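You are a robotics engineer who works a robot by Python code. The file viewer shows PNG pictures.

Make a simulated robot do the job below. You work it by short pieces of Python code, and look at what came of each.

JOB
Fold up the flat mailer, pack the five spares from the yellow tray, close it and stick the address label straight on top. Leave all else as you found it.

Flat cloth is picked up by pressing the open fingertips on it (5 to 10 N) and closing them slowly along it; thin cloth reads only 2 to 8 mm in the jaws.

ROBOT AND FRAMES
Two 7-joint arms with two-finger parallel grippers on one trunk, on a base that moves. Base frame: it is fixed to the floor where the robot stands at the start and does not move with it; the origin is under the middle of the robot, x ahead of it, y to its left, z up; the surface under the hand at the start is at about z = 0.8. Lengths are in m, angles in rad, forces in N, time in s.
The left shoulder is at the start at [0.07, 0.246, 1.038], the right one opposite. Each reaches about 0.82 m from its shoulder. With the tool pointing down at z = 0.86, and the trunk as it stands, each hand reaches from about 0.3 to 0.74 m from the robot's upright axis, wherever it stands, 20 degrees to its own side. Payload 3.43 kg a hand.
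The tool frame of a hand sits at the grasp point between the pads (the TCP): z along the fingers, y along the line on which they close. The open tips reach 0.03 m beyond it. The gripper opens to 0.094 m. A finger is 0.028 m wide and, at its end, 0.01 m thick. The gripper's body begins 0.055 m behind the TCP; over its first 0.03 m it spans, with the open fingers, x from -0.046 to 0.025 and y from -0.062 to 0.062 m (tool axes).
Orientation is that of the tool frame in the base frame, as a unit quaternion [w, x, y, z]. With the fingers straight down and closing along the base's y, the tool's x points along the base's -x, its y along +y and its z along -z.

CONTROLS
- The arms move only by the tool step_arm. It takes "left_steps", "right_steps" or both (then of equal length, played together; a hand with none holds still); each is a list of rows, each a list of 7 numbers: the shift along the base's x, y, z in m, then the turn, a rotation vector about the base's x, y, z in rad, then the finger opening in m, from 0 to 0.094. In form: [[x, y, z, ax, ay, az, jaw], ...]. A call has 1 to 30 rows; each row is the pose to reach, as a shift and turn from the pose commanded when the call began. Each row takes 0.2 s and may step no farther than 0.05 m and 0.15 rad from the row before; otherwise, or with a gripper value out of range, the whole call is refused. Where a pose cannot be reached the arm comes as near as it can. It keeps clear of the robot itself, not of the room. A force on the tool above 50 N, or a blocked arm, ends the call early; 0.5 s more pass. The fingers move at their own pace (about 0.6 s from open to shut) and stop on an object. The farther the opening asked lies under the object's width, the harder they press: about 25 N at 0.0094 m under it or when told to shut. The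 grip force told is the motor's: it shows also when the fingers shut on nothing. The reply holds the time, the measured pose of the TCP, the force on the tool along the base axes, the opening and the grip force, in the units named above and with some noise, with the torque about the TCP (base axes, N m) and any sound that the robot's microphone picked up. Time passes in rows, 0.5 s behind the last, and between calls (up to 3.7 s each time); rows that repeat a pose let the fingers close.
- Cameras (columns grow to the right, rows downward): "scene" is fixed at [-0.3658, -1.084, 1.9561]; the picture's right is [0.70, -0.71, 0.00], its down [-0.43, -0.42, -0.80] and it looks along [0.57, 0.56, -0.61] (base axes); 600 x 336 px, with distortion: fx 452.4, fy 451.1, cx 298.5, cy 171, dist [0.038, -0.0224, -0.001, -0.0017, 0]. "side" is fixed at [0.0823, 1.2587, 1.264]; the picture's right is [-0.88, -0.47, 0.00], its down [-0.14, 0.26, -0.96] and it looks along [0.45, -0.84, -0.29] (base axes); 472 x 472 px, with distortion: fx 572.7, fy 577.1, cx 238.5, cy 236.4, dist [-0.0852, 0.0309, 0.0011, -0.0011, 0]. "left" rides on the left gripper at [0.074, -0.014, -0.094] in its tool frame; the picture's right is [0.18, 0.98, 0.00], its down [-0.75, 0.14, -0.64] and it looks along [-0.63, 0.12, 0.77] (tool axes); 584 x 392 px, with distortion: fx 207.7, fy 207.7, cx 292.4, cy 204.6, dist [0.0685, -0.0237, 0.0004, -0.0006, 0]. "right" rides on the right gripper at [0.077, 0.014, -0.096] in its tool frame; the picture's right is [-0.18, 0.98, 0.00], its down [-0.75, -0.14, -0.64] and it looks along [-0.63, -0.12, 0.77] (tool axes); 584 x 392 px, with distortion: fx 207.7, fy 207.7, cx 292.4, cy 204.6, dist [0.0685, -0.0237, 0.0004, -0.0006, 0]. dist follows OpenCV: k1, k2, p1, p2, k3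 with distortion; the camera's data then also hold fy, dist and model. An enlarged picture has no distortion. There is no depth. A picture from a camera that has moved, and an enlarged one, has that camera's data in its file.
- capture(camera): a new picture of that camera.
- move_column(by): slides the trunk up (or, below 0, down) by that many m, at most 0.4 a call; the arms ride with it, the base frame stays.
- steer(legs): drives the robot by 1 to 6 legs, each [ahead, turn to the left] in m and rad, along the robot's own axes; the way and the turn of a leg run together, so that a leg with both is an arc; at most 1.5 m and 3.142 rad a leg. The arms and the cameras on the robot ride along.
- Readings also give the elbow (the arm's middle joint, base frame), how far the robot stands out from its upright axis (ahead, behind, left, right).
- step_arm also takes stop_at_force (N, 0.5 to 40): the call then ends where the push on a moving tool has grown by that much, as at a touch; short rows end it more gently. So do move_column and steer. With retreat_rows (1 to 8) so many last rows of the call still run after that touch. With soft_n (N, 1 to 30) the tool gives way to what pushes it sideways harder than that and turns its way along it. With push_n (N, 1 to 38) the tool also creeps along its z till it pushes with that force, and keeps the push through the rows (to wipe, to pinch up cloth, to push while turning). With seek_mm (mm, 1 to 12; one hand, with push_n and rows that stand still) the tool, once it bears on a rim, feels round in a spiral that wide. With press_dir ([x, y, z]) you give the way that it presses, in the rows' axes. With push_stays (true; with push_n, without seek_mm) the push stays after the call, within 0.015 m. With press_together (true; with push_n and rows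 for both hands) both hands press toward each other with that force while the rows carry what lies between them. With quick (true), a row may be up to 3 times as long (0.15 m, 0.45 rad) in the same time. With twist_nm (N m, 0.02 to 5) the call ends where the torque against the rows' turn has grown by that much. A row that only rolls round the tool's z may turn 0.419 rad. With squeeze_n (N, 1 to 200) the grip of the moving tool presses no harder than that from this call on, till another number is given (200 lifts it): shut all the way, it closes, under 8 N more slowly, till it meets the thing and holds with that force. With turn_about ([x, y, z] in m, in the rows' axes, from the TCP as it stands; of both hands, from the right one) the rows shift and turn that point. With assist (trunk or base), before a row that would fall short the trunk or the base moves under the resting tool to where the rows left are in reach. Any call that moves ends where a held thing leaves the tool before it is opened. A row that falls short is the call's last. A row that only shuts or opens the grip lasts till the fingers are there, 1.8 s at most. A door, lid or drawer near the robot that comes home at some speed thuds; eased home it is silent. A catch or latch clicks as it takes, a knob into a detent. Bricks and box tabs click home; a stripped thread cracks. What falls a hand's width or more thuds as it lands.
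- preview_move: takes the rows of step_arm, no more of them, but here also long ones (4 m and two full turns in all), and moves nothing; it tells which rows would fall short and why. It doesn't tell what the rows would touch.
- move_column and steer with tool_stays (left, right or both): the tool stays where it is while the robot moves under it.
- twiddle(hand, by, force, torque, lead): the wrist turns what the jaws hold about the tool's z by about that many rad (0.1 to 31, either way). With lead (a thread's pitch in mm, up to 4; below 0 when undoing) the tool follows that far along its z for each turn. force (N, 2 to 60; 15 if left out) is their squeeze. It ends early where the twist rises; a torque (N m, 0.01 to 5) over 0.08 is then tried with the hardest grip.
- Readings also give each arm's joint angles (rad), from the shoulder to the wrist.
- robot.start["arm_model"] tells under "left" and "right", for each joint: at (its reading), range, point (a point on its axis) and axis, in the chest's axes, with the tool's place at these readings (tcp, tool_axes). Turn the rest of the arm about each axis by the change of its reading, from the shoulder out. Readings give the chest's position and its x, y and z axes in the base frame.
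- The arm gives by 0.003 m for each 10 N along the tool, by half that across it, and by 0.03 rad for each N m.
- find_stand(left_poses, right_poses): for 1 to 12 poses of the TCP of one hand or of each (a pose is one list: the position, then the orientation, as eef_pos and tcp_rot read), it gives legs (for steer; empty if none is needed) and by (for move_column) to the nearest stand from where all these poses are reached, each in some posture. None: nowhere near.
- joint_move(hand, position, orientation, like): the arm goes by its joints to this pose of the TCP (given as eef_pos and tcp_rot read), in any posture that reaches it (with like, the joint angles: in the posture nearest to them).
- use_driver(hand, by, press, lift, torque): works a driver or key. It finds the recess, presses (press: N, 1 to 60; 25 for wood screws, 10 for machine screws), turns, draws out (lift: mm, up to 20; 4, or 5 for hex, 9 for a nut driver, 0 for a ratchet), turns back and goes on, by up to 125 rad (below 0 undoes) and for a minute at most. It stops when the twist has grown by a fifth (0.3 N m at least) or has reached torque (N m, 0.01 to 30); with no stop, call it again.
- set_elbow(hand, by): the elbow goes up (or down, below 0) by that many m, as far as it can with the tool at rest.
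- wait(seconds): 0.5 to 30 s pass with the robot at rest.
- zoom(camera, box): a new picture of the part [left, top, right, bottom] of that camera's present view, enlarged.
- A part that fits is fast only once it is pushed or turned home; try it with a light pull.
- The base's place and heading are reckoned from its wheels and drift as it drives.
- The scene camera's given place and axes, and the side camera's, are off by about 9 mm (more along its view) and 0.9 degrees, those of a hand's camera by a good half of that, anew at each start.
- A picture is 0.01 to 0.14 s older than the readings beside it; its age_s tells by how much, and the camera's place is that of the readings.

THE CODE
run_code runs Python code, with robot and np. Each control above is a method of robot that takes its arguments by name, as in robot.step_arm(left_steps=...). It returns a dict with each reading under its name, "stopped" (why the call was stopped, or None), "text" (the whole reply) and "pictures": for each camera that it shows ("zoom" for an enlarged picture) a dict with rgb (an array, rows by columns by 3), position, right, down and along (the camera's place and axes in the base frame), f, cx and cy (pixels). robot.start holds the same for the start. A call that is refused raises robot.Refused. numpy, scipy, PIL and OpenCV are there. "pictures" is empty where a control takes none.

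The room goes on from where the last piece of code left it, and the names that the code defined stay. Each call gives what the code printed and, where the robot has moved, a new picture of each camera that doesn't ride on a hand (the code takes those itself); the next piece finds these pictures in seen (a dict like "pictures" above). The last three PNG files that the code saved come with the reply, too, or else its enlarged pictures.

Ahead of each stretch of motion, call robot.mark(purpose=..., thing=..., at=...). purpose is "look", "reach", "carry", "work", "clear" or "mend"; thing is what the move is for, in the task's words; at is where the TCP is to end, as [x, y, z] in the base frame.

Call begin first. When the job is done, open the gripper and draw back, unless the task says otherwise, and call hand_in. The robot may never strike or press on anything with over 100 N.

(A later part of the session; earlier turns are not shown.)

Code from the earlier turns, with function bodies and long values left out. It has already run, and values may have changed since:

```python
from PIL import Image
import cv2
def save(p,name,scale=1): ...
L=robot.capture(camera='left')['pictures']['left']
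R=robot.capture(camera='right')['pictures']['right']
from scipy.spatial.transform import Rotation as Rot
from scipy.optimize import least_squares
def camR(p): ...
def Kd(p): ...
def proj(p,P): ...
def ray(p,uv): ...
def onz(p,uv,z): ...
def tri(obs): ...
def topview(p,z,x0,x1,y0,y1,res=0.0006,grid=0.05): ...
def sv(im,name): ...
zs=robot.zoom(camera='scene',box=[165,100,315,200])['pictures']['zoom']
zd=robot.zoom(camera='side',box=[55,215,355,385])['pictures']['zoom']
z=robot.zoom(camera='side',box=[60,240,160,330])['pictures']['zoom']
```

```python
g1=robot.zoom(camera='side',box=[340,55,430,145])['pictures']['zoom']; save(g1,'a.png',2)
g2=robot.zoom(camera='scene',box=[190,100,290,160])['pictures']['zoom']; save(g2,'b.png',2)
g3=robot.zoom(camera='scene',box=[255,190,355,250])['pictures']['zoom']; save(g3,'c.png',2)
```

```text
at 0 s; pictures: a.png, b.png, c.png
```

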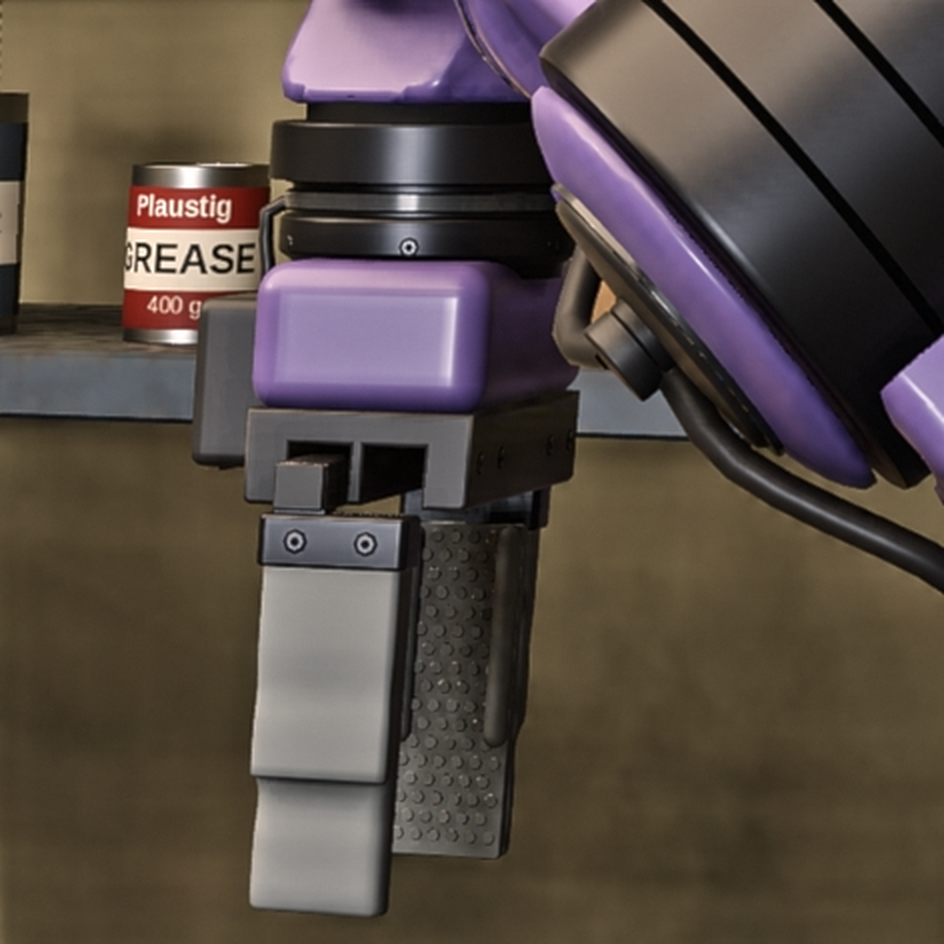

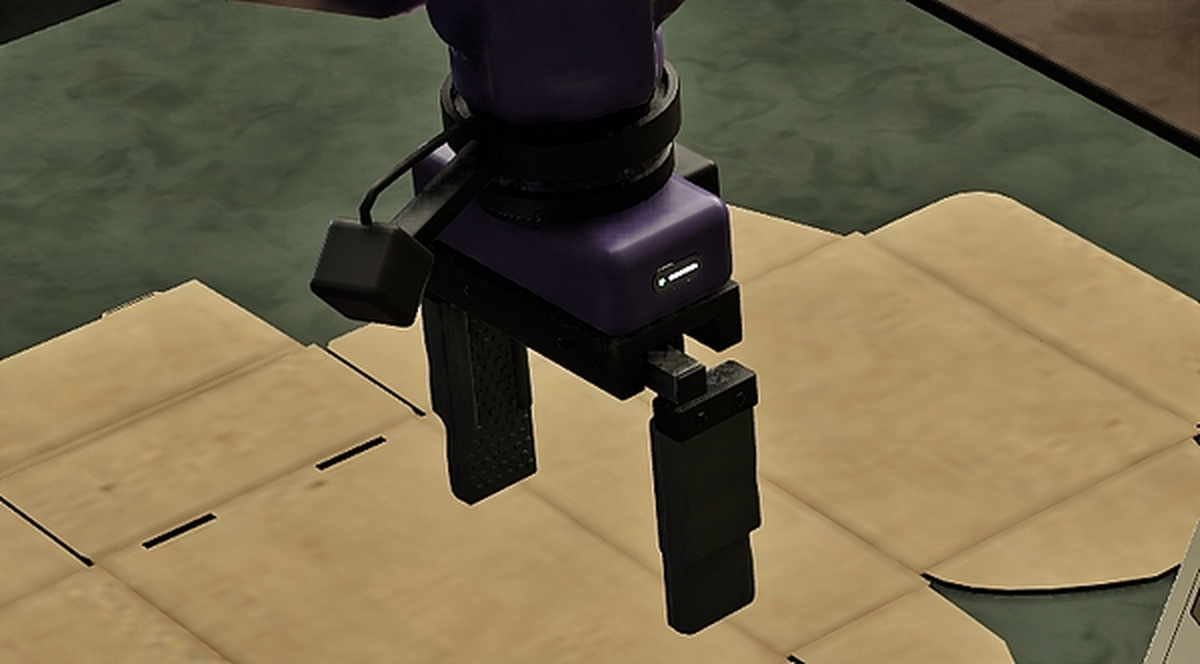

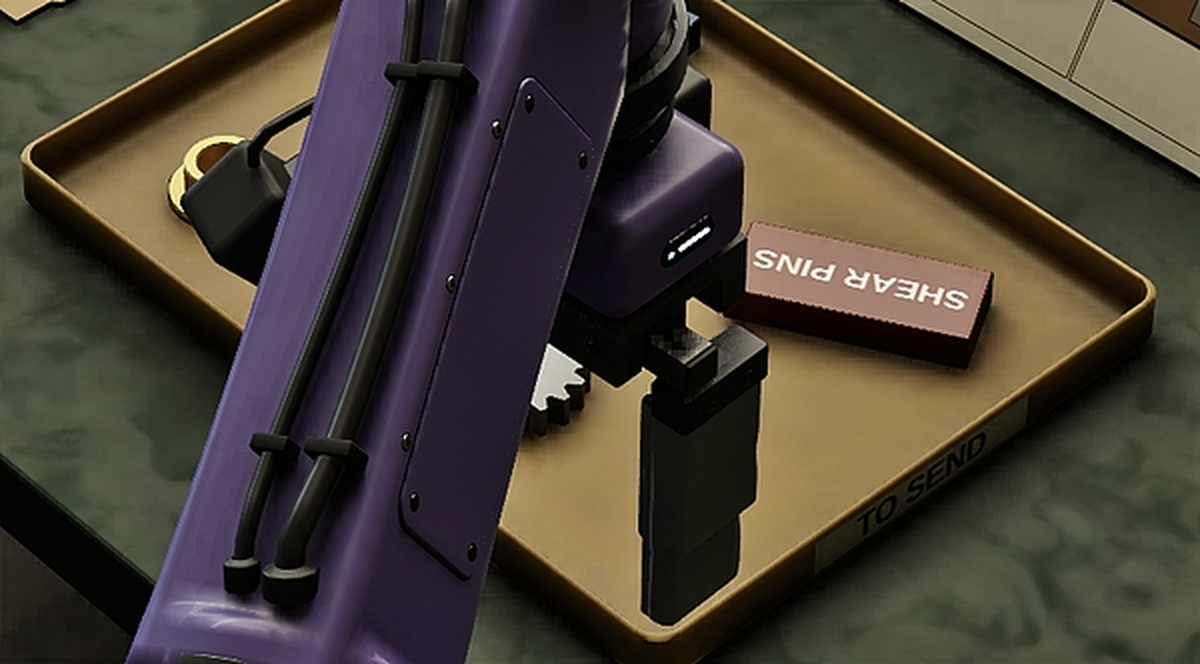

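```python
zs=robot.zoom(camera='scene',box=[165,105,315,195])['pictures']['zoom']
zd=robot.zoom(camera='side',box=[55,215,355,385])['pictures']['zoom']
zl=robot.zoom(camera='left',box=[280,100,560,290])['pictures']['zoom']
VX=(0.38,1.06,-0.06,0.62); VR=0.0006
for p,n in ((zs,'a'),(zd,'b'),(zl,'c')):
    sv(topview(p,0.803,*VX,res=VR,grid=0),n+'.png')
```

```text
at 0 s; pictures: a.png, b.png, c.png
```

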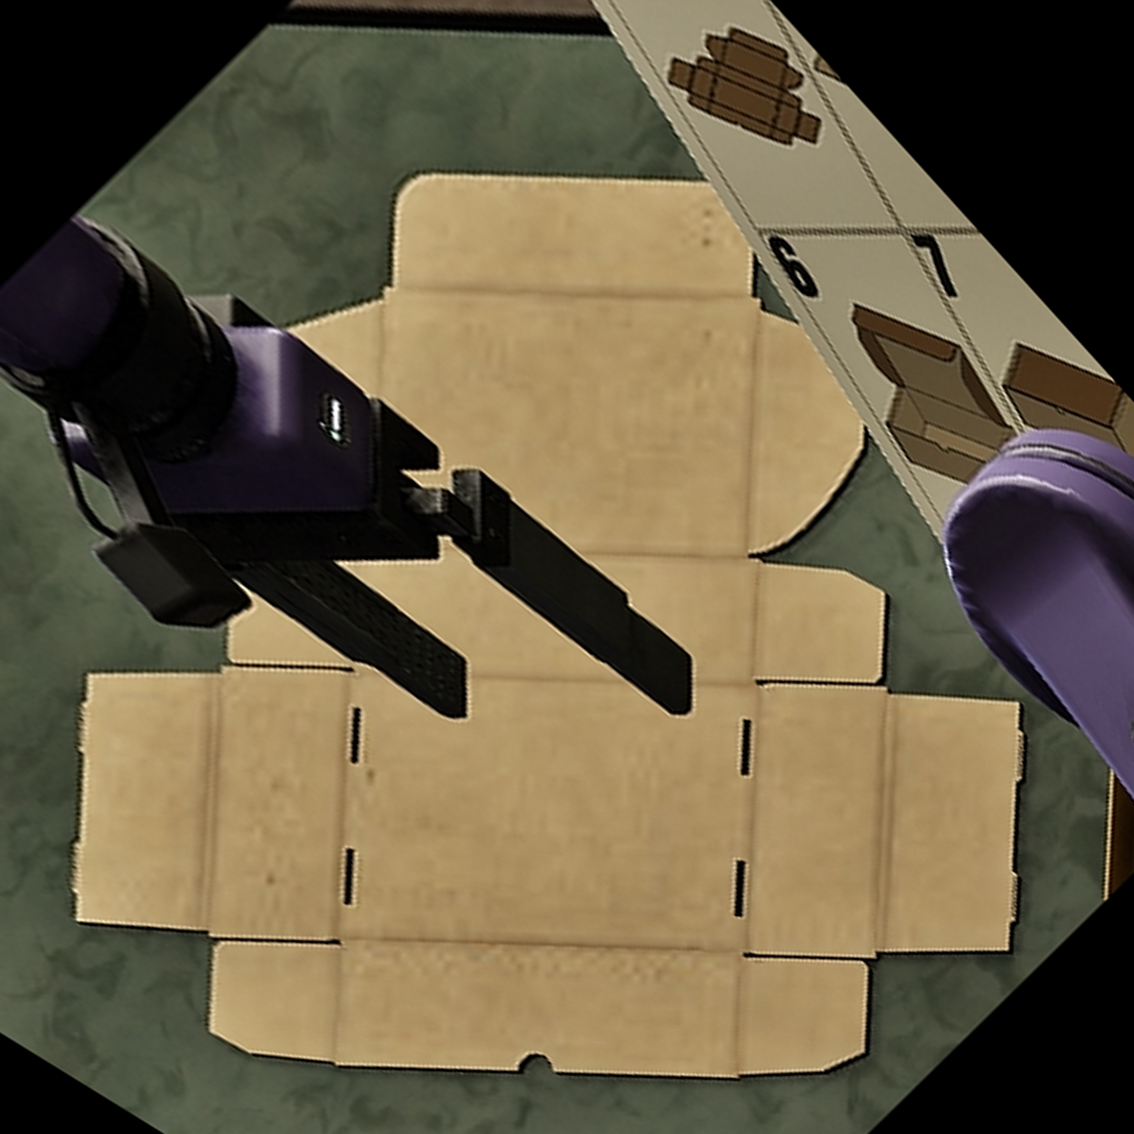

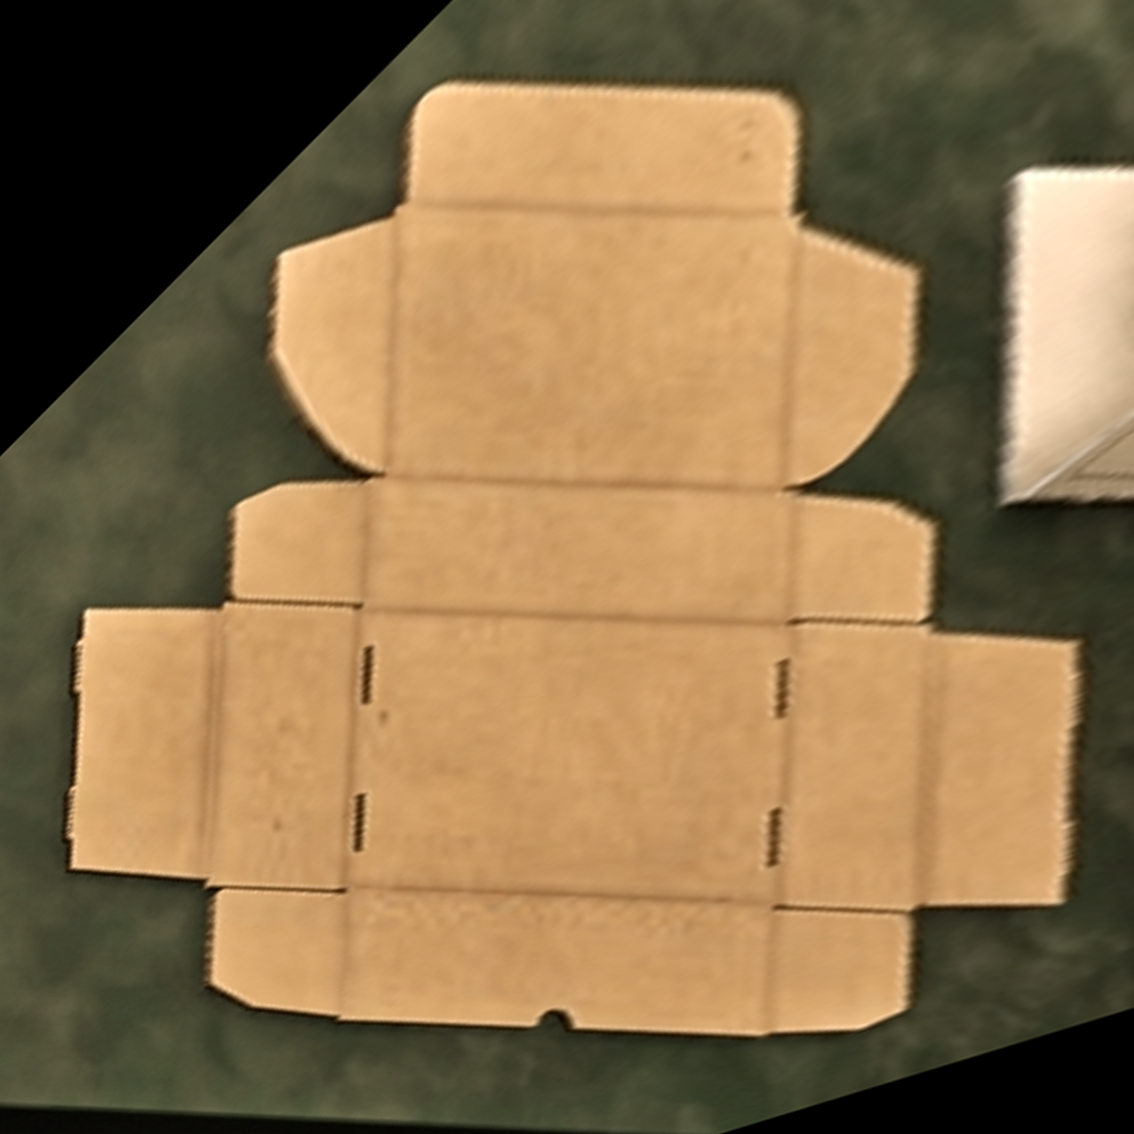

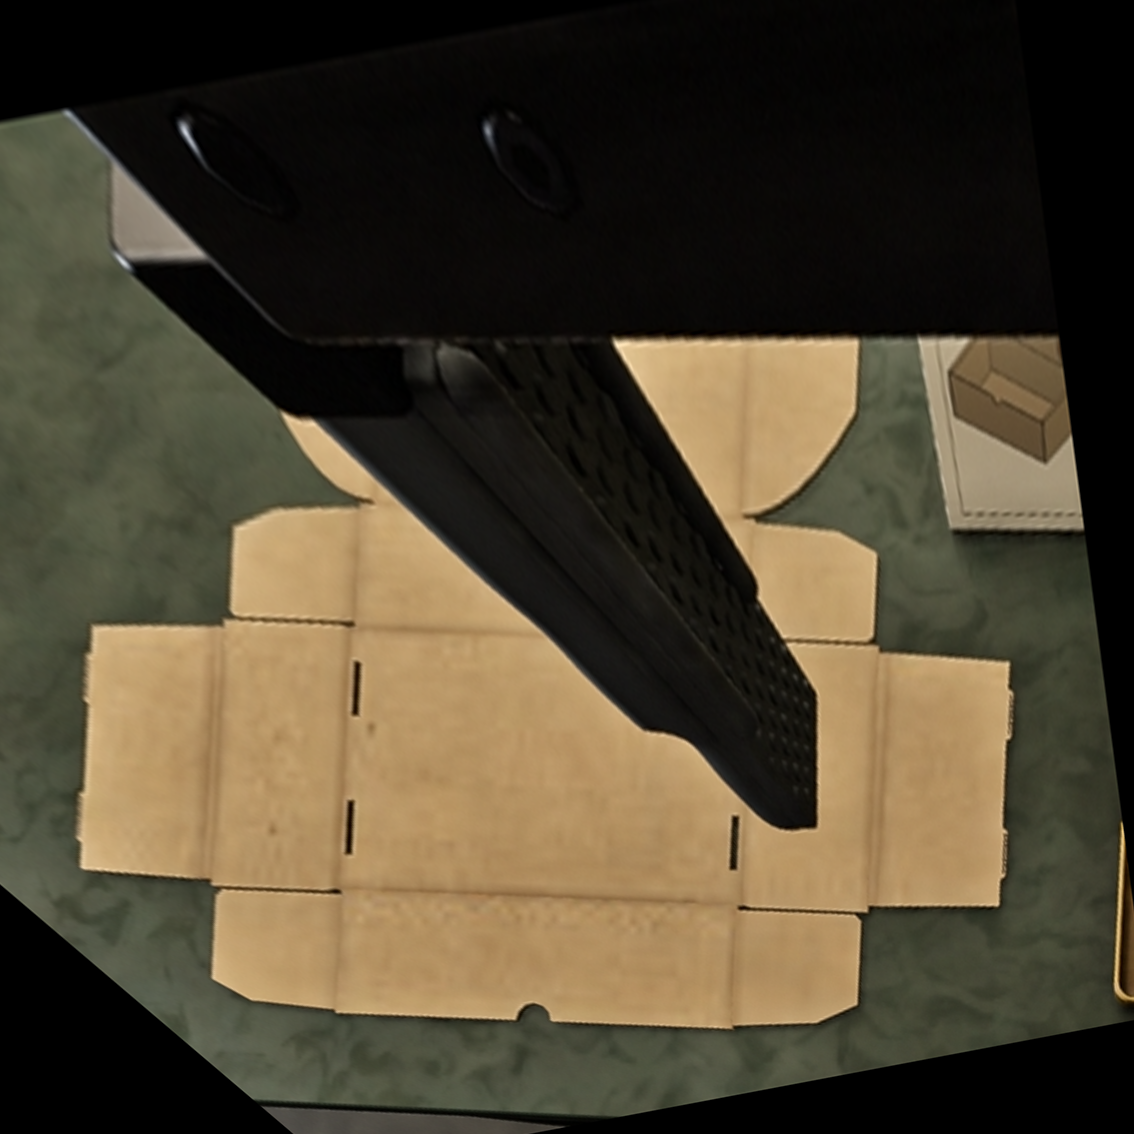

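```python
g4=robot.zoom(camera='side',box=[392,80,472,160])['pictures']['zoom']; save(g4,'a.png',2)
zr=robot.zoom(camera='right',box=[330,110,584,280])['pictures']['zoom']; save(zr,'b.png',2)
zt=robot.zoom(camera='left',box=[0,45,300,250])['pictures']['zoom']; save(zt,'c.png',2)
```

```text
at 0 s; pictures: a.png, b.png, c.png
```

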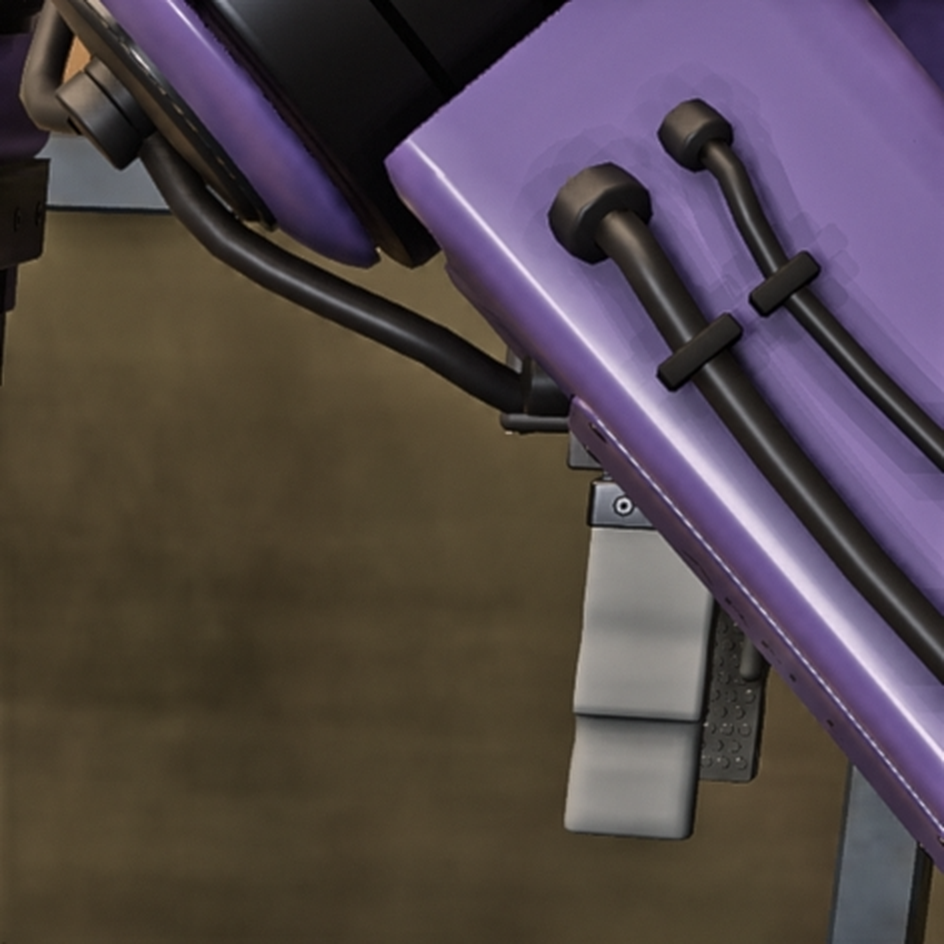

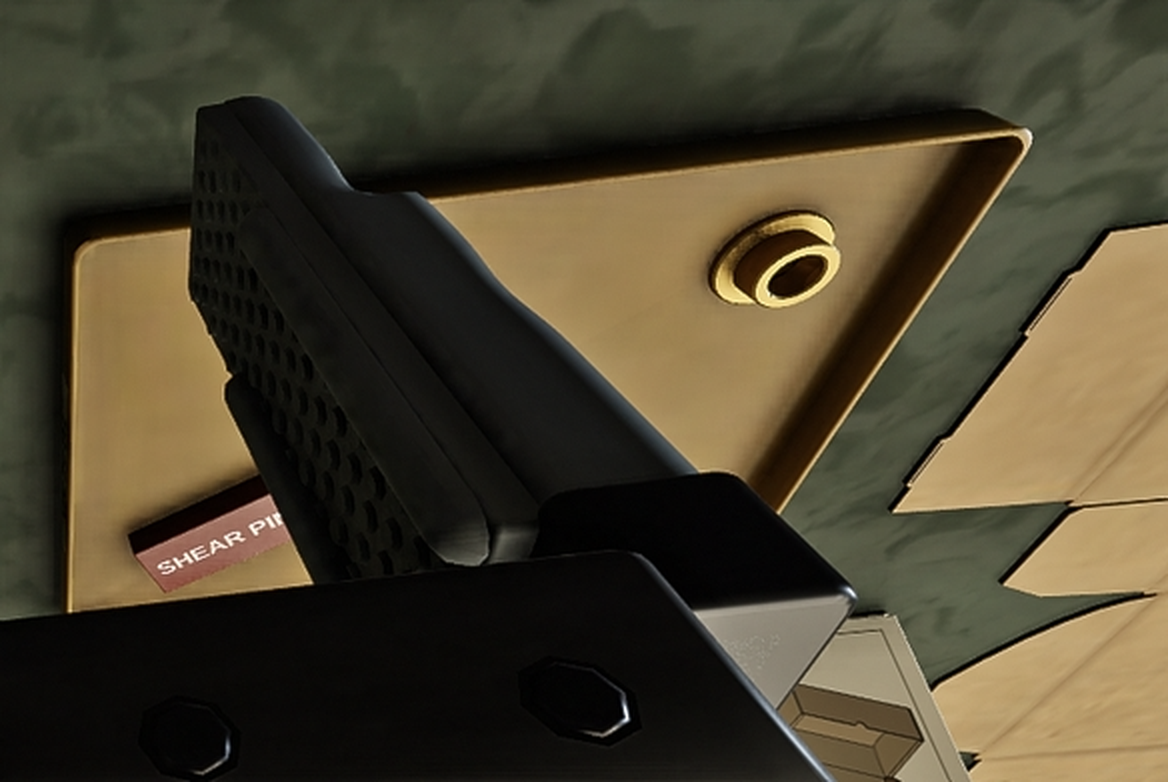

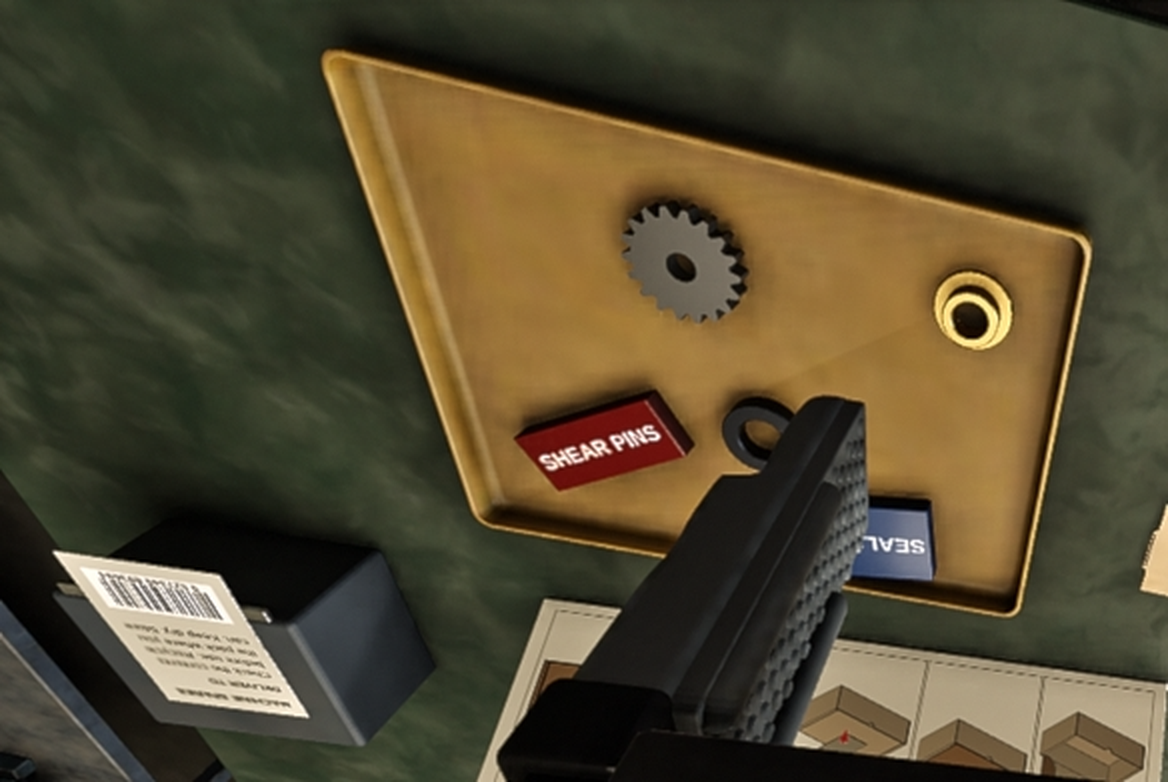

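```python
zt2=robot.zoom(camera='side',box=[268,150,408,270])['pictures']['zoom']; save(zt2,'a.png',2)
zlab=robot.zoom(camera='scene',box=[360,190,460,246])['pictures']['zoom']; save(zlab,'b.png',2)
zlab2=robot.zoom(camera='left',box=[0,165,120,250])['pictures']['zoom']; save(zlab2,'c.png',2)
```

```text
at 0 s; pictures: a.png, b.png, c.png
```

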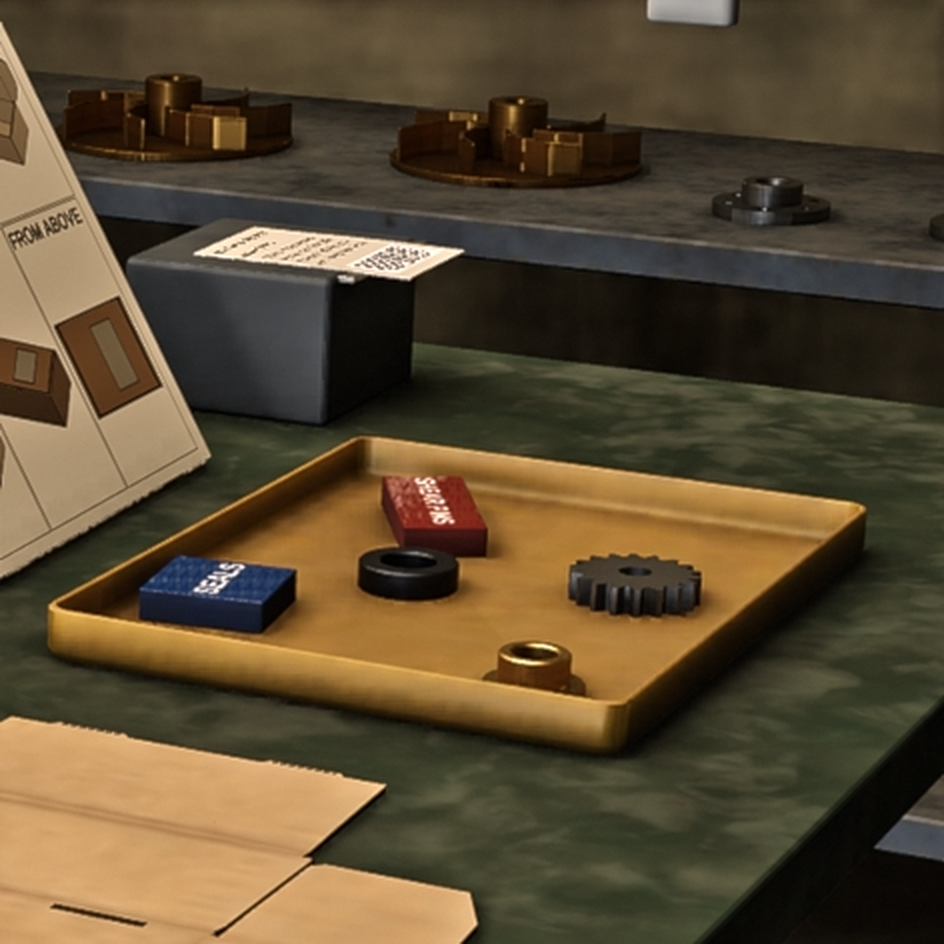

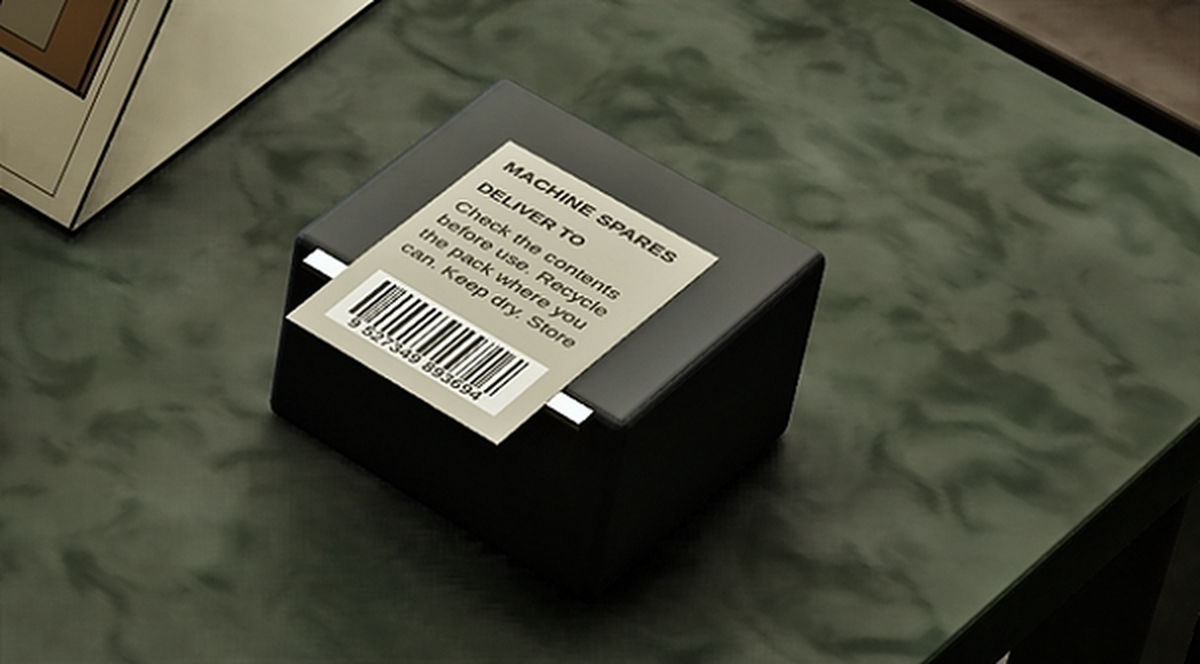

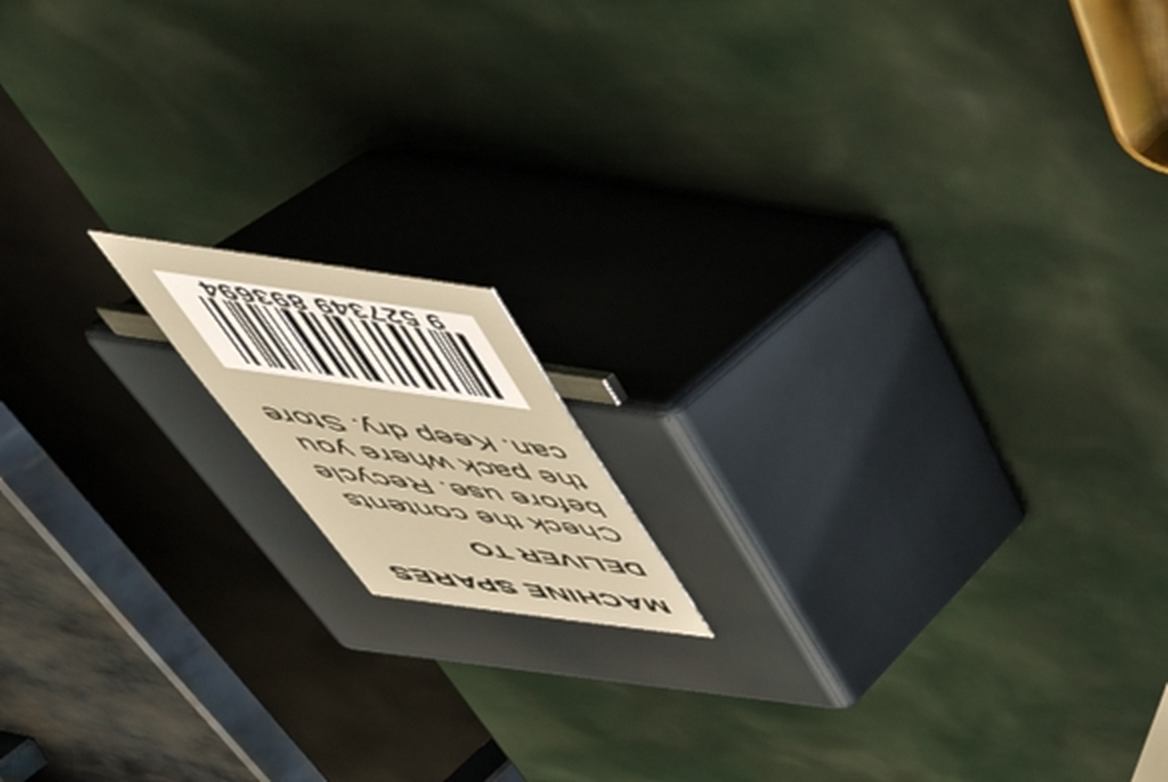

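```python
def q2R(q): return Rot.from_quat([q[1],q[2],q[3],q[0]]).as_matrix()
def R2q(M):
    q=Rot.from_matrix(M).as_quat(); return [q[3],q[0],q[1],q[2]]
S0=robot.start
TL=(np.array(S0['left_eef_pos']),q2R(S0['left_tcp_rot'])); TR=(np.array(S0['right_eef_pos']),q2R(S0['right_tcp_rot']))
def h2(uv): return (np.array(uv,float)+0.5)/2-0.5
def ncoord(p,uv): 
    v=ray(p,uv)[0]@camR(p).T; return v[:2]/v[2]
def tvn(p,cr):
    P=np.array([VX[1]-cr[1]*VR,VX[3]-cr[0]*VR,0.803]); v=camR(p)@(P-p['position']); return v[:2]/v[2]
OBS=[] # (camname, pic, point name or xyz, ncoord, sigma)
tvs={'scene':(zs,dict(sLF=(357,735),sLN=(350,876),sRF=(746,747),sRN=(740,888),iLF=(88,675),iLN=(78,921),iRF=(1020,703),iRN=(1009,950),fL=(335,1064),fR=(739,1076),st=(371,775),st2=(707,242),eBR=(886,595))),
'side':(zd,dict(sLF=(368,675),sLN=(359,822),sRF=(783,688),sRN=(774,838),iLF=(86,609),iLN=(71,869),iRF=(1077,642),iRN=(1063,904),fL=(338,1020),fR=(768,1035),st=(383,717),st2=(746,155))),
'left':(zl,dict(sLF=(357,688),sLN=(350,827),sRN=(735,843),iLF=(93,627),iLN=(80,868),iRF=(1010,662),iRN=(999,906),fL=(335,1012),fR=(733,1027),st=(371,729),eBR=(877,552)))}
SIG={'scene':0.0005,'side':0.0005,'left':0.0015,'right':0.0015}
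for c,(p,d) in tvs.items():
    for k,cr in d.items(): OBS.append((c,p,'B'+k,tvn(p,cr),SIG[c]))
def add(c,p,k,uv,s=1): OBS.append((c,p,k,ncoord(p,h2(uv)),SIG[c]*s))
add('right',zr,'BiRN',(1110,231));add('right',zr,'BiRF',(893,511));add('right',zr,'BeBR',(1003,582))
for k,a,b,c in (('lFL',(510,141),(713,637),(194,254)),('lFR',(719,259),(373,594),(258,227)),('lNR',(498,444),(88,231),(464,250)),('lNL',(286,317),(494,289),(410,279))):
    add('scene',zlab,k,a);add('left',zlab2,k,b);add('side',zt2,k,c)
add('left',zt,'bush',(970,319));add('side',zt2,'bush',(534,653));add('right',zr,'bush',(797,277))
add('left',zt,'gear',(681,267));add('side',zt2,'gear',(635,572))
add('left',zt,'pNm',(515,438));add('left',zt,'pFm',(559,491));add('left',zt,'pNp',(644,399));add('left',zt,'pFp',(686,455))
add('scene',g3,'pFm',(993,270));add('scene',g3,'pNm',(970,338));add('scene',g3,'pFp',(754,222))
add('side',zt2,'pFm',(381,477));add('side',zt2,'pNm',(462,476));add('side',zt2,'pNp',(487,528));add('side',zt2,'pFp',(402,528))
add('right',zr,'pNm',(134,556));add('right',zr,'pFm',(165,592))
def tp(T,v): return T[0]+T[1]@np.array(v)
add('side',g1,tp(TL,(0,0.057,0.03)),(316,911),1.5);add('side',g1,tp(TL,(0.014,-0.047,0.03)),(501,857),1.5)
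add('side',g4,tp(TR,(0,0.057,0.03)),(626,835),1.5);add('side',g4,tp(TR,(0.014,-0.047,0.03)),(751,781),1.5)
add('scene',g2,tp(TL,(0.014,0.047,0.03)),(471,504),1.5);add('scene',g2,tp(TL,(-0.014,0.047,0.03)),(537,470),1.5)
add('scene',g2,tp(TL,(0.014,-0.057,0.03)),(690,635),2);add('scene',g2,tp(TL,(-0.014,-0.057,0.03)),(754,601),2)
add('scene',g3,tp(TR,(0.014,-0.057,0.03)),(664,626),2);add('scene',g3,tp(TR,(-0.014,-0.057,0.03)),(737,584),2)
add('right',zr,tp(TR,(0.014,0.047,0.03)),(197,108),5);add('right',zr,tp(TR,(-0.014,0.047,0.03)),(190,298),5)
add('right',R,tp(TR,(0.014,-0.047,0.03)),(431,323),5);add('right',R,tp(TR,(-0.014,-0.047,0.03)),(464,390),5)
add('left',zt,tp(TL,(0.014,-0.047,0.03)),(864,403),5);add('left',zt,tp(TL,(-0.014,-0.047,0.03)),(868,530),5)
OBS.append(('left',zl,tp(TL,(0.014,0.047,0.03)),tvn(zl,(816,827)),0.0075));OBS.append(('left',zl,tp(TL,(-0.014,0.047,0.03)),tvn(zl,(816,692)),0.0075))
CAMS=['scene','side','left','right']
def corr(p,c6):
    Rm=camR(p); pos=p['position']+Rm.T@c6[:3]; return pos,Rot.from_rotvec(c6[3:]).as_matrix()@Rm
def runBA(OBS,verbose=True):
    names=sorted({o[2] for o in OBS if isinstance(o[2],str)})
    X0=[]
    for n in names:
        A=np.zeros((3,3));b=np.zeros(3)
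        for c,p,k,nc,s in OBS:
            if isinstance(k,str) and k==n:
                v=np.r_[nc,1]@camR(p);v/=np.linalg.norm(v);M=np.eye(3)-np.outer(v,v);A+=M;b+=M@p['position']
        X0.append(np.linalg.solve(A+1e-6*np.eye(3),b))
    x0=np.r_[np.zeros(24),0.803,np.ravel(X0)]
    def res(x):
        C={c:x[6*i:6*i+6] for i,c in enumerate(CAMS)}; P=dict(zip(names,x[25:].reshape(-1,3))); r=[]
        for c,p,k,nc,s in OBS:
            pos,Rm=corr(p,C[c]); v=Rm@((P[k] if isinstance(k,str) else k)-pos); r+=list((v[:2]/v[2]-nc)/s)
        for c in CAMS:
            f=1 if c in('scene','side') else 0.55
            r+=list(C[c][:3]/(np.array([0.006,0.006,0.012])*f))+list(C[c][3:]/(0.011*f))
        for n in names:
            if n[0]=='B': r.append((P[n][2]-x[24])/0.0007)
        r.append((x[24]-0.803)/0.01)
        return np.array(r)
    sol=least_squares(res,x0,loss='soft_l1',f_scale=2,x_scale=0.001)
    x=sol.x; C={c:x[6*i:6*i+6] for i,c in enumerate(CAMS)}; P=dict(zip(names,x[25:].reshape(-1,3)))
    r=res(x)
    if verbose:
        cov=np.linalg.inv(sol.jac.T@sol.jac); sd=np.sqrt(np.diag(cov))
        print('zb',x[24],sd[24],'rms',np.sqrt(np.mean(r**2)))
        for i,c in enumerate(CAMS): print(c,np.round(C[c],4),np.round(sd[6*i:6*i+6],4))
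        for i,o in enumerate(OBS):
            if np.hypot(*r[2*i:2*i+2])>2: print('big',o[0],o[2],np.round(r[2*i:2*i+2],1))
    return C,P,x[24]
np.set_printoptions(suppress=True,precision=4,linewidth=160)
CAL,PTS,ZB=runBA(OBS)
for k,v in PTS.items(): print(k,v)
```

```text
zb 0.8013698765471639 0.0011317236106275319 rms 0.48929137057321426
scene [-0.0009  0.0042 -0.0022 -0.0085 -0.0061 -0.003 ] [0.0031 0.003  0.0038 0.0019 0.0021 0.0016]
side [ 0.0009 -0.0016  0.0032  0.0117  0.0051  0.0032] [0.0025 0.0021 0.0045 0.0016 0.0018 0.0017]
left [ 0.0015 -0.0031 -0.0161  0.0029 -0.0003 -0.0007] [0.0006 0.0008 0.0008 0.0024 0.0017 0.0014]
right [-0.0025  0.0025  0.0127  0.0045  0.0012 -0.0002] [0.0006 0.0007 0.0012 0.0028 0.0022 0.0019]
BeBR [0.7284 0.0982 0.8014]
BfL [0.4446 0.4341 0.8011]
BfR [0.435  0.1871 0.8014]
BiLF [0.6846 0.5856 0.8014]
BiLN [0.5334 0.5914 0.8014]
BiRF [0.6613 0.0166 0.8014]
BiRN [0.5101 0.0223 0.8017]
BsLF [0.6458 0.421  0.8013]
BsLN [0.5597 0.4251 0.8014]
BsRF [0.6361 0.1835 0.8015]
BsRN [0.5494 0.1863 0.8014]
Bst [0.6208 0.4123 0.8014]
Bst2 [0.9458 0.2088 0.8009]
bush [ 0.4968 -0.1022  0.8179]
gear [ 0.4981 -0.2396  0.814 ]
lFL [ 0.8002 -0.4836  0.873 ]
lFR [ 0.7977 -0.5594  0.8732]
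lNL [ 0.6863 -0.4806  0.8724]
lNR [ 0.6845 -0.5567  0.8728]
pFm [ 0.641  -0.3279  0.8151]
pFp [ 0.6037 -0.2529  0.8149]
pNm [ 0.6094 -0.3434  0.8157]
pNp [ 0.5719 -0.2691  0.8154]
at 0 s; pictures: none, as the robot has not moved
```

```python
def fix(p,c):
    pos,Rm=corr(p,CAL[c]); q=dict(p); q['position']=pos; q['right'],q['down'],q['along']=Rm; q['cam']=c; return q
def cap(c): return fix(robot.capture(camera=c)['pictures'][c],c)
def zoom(c,box): return fix(robot.zoom(camera=c,box=[int(b) for b in box])['pictures']['zoom'],c)
sl=np.array([PTS['Bs'+k] for k in('LF','LN','RF','RN')])
C0=sl.mean(0); ey=(PTS['BiLF']+PTS['BiLN']-PTS['BiRF']-PTS['BiRN']); ey[2]=0; ey/=np.linalg.norm(ey)
YAW=np.arctan2(-ey[0],ey[1]); print(C0,np.degrees(YAW))
def Rz(a): return Rot.from_rotvec([0,0,a]).as_matrix()
def Ry(a): return Rot.from_rotvec([0,a,0]).as_matrix()
def Rx(a): return Rot.from_rotvec([a,0,0]).as_matrix()
for k,v in PTS.items():
    if k[0]=='B': print(k,Rz(YAW).T@(v-C0))
def boxview(p,C,yaw,z,u0,u1,v0,v1,res=0.0003,grid=0.01):
    us=np.arange(u1,u0,-res); vs=np.arange(v1,v0,-res)
    U,V=np.meshgrid(us,vs,indexing='ij')
    P=np.c_[U.ravel(),V.ravel(),np.zeros(U.size)]@Rz(yaw).T+np.array([C[0],C[1],z])
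    uv=proj(p,P).reshape(U.shape+(2,)).astype(np.float32)
    im=np.ascontiguousarray(cv2.remap(p['rgb'],uv[...,0],uv[...,1],cv2.INTER_CUBIC))
    if grid:
        gu=np.arange(np.ceil(u0/grid),np.floor(u1/grid)+1)*grid; gv=np.arange(np.ceil(v0/grid),np.floor(v1/grid)+1)*grid
        for i,a in enumerate(gu):
            r=int(round((u1-a)/res)); cv2.putText(im,'%d'%round(a*1000),(2,r+4),0,0.35,(0,255,255),1)
            for b in gv: cv2.circle(im,(int(round((v1-b)/res)),r),1,(0,90,255),-1)
        for j,b in enumerate(gv):
            cv2.putText(im,'%d'%round(b*1000),(int(round((v1-b)/res))-12,12+12*(j%2)),0,0.35,(0,255,255),1)
    return im
a=zoom('scene',[165,120,265,176]); b=zoom('scene',[205,140,305,196]); c=zoom('side',[60,235,220,345])
sv(boxview(a,C0,YAW,ZB,-0.17,0.17,0.0,0.30),'a.png')
sv(boxview(fix(zl,'left'),C0,YAW,ZB,-0.17,0.17,-0.30,0.0),'b.png')
sv(boxview(c,C0,YAW,ZB,0.07,0.40,-0.05,0.22),'c.png')
```

```text
[0.5978 0.304  0.8014] -2.3480702227146923
BeBR [ 0.139  -0.2002  0.0001]
BfL [-0.1583  0.1238 -0.0003]
BfR [-0.1578 -0.1234  0.0001]
BiLF [0.0752 0.285  0.    ]
BiLN [-0.0761  0.2846  0.    ]
BiRF [ 0.0752 -0.2845  0.0001]
BiRN [-0.0761 -0.285   0.0003]
BsLF [ 0.0432  0.1189 -0.0001]
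BsLN [-0.043   0.1195 -0.    ]
BsRF [ 0.0433 -0.1188  0.0001]
BsRN [-0.0435 -0.1196  0.0001]
Bst [ 0.0186  0.1092 -0.    ]
Bst2 [ 0.3517 -0.0808 -0.0005]
at 0 s; pictures: a.png, b.png, c.png
```

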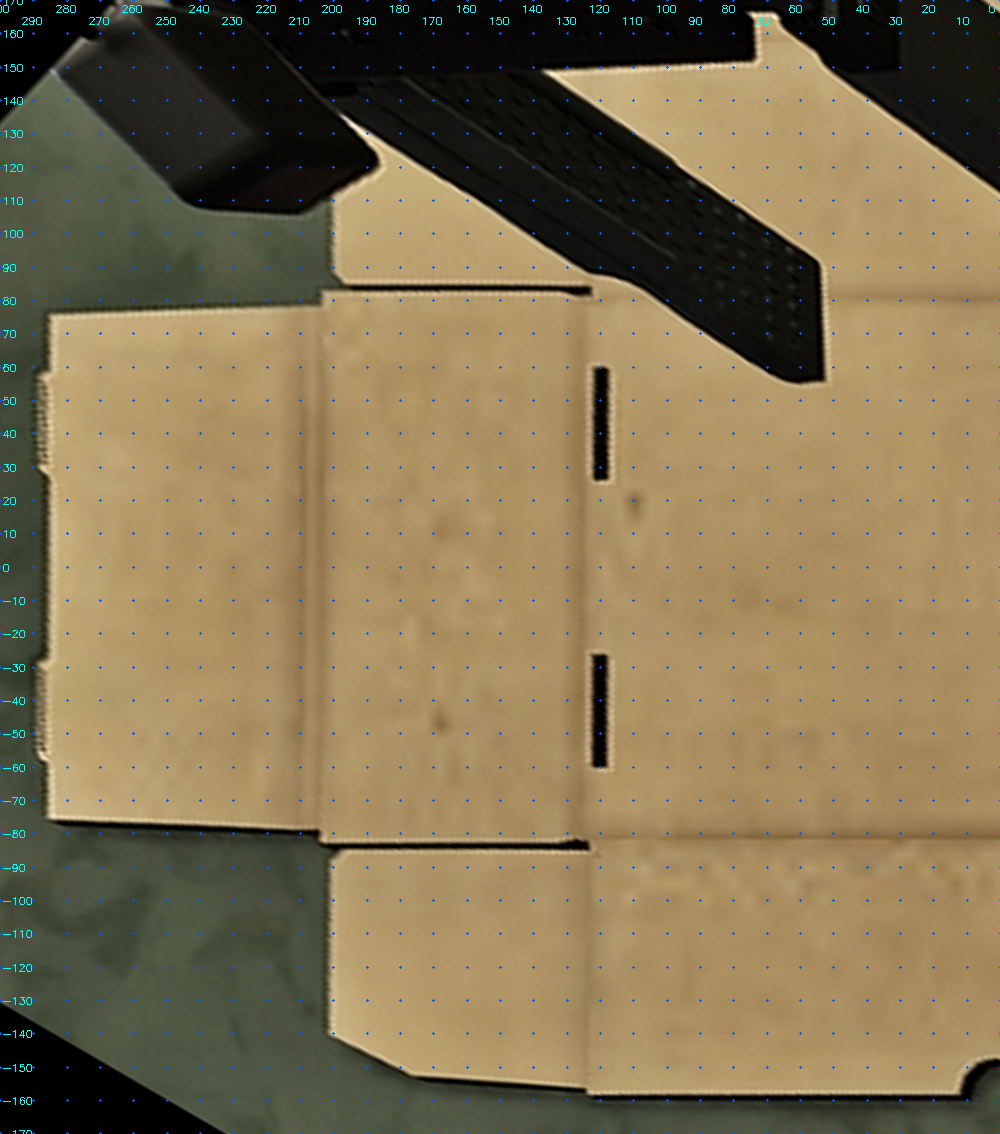

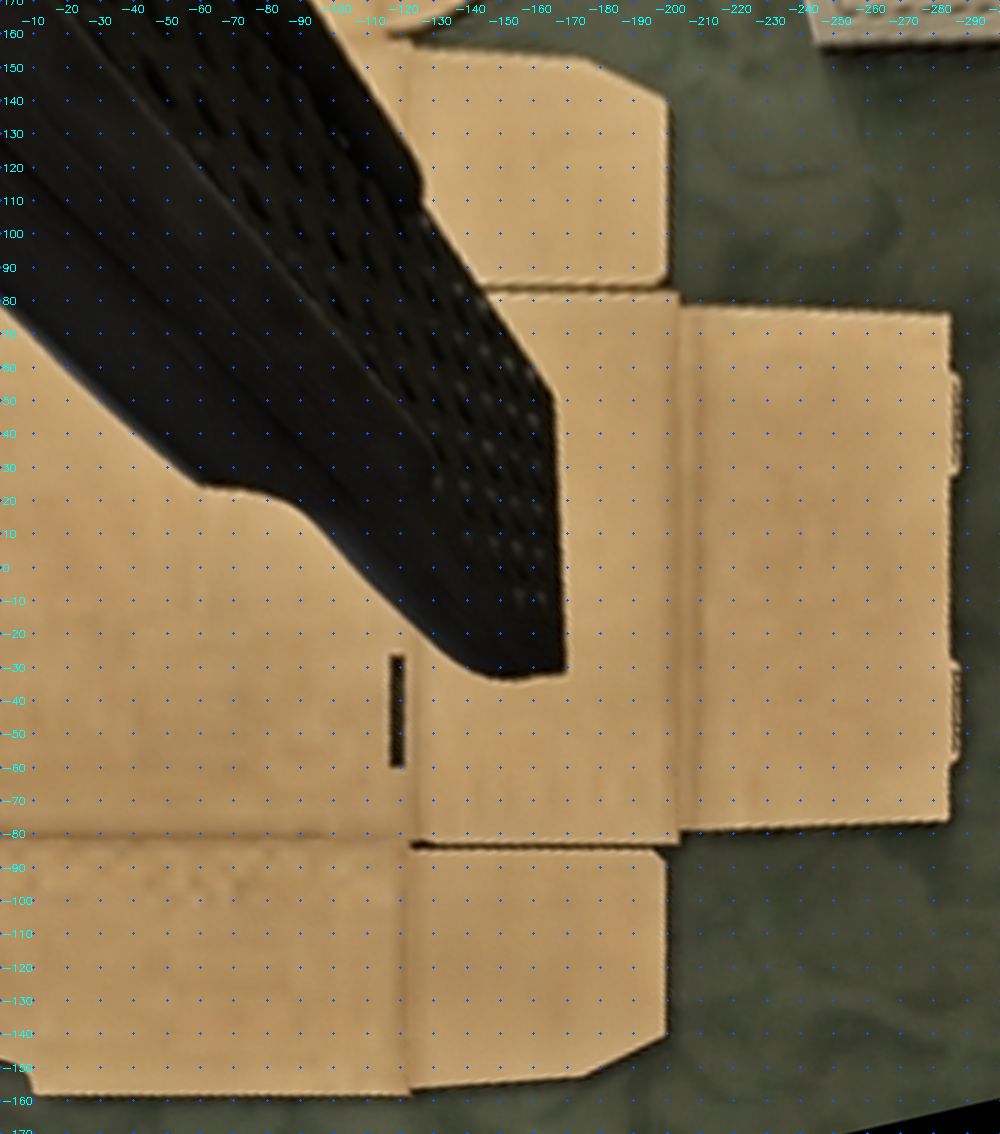

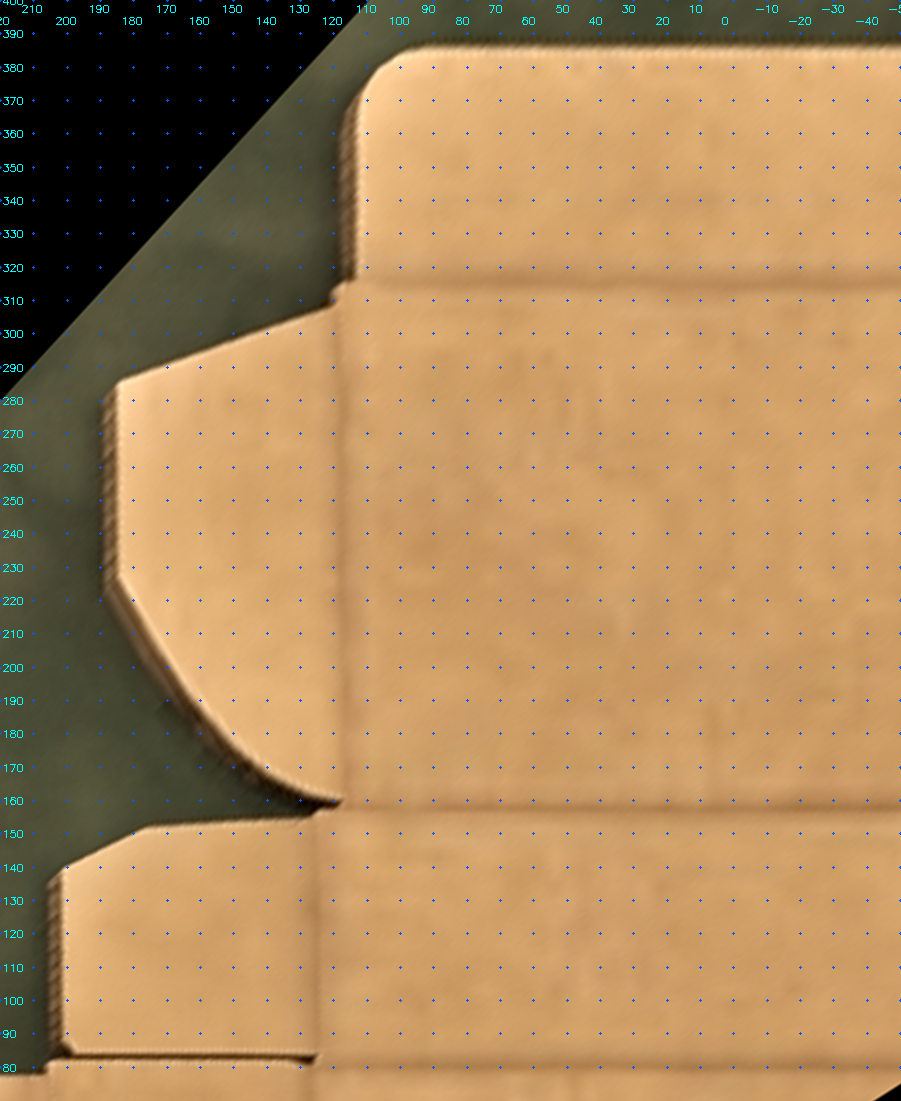

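```python
sc=cap('scene'); sd=cap('side')
a=zoom('scene',[20,80,380,336]); save(a,'a.png',2)
b=zoom('side',[232,200,472,472]); save(b,'b.png',2)
sv(topview(sc,0.799,0.0,1.3,-0.95,1.1,res=0.0016,grid=0.1),'c.png')
zA,zB=a,b
```

```text
at 0 s; pictures: a.png, b.png, c.png
```

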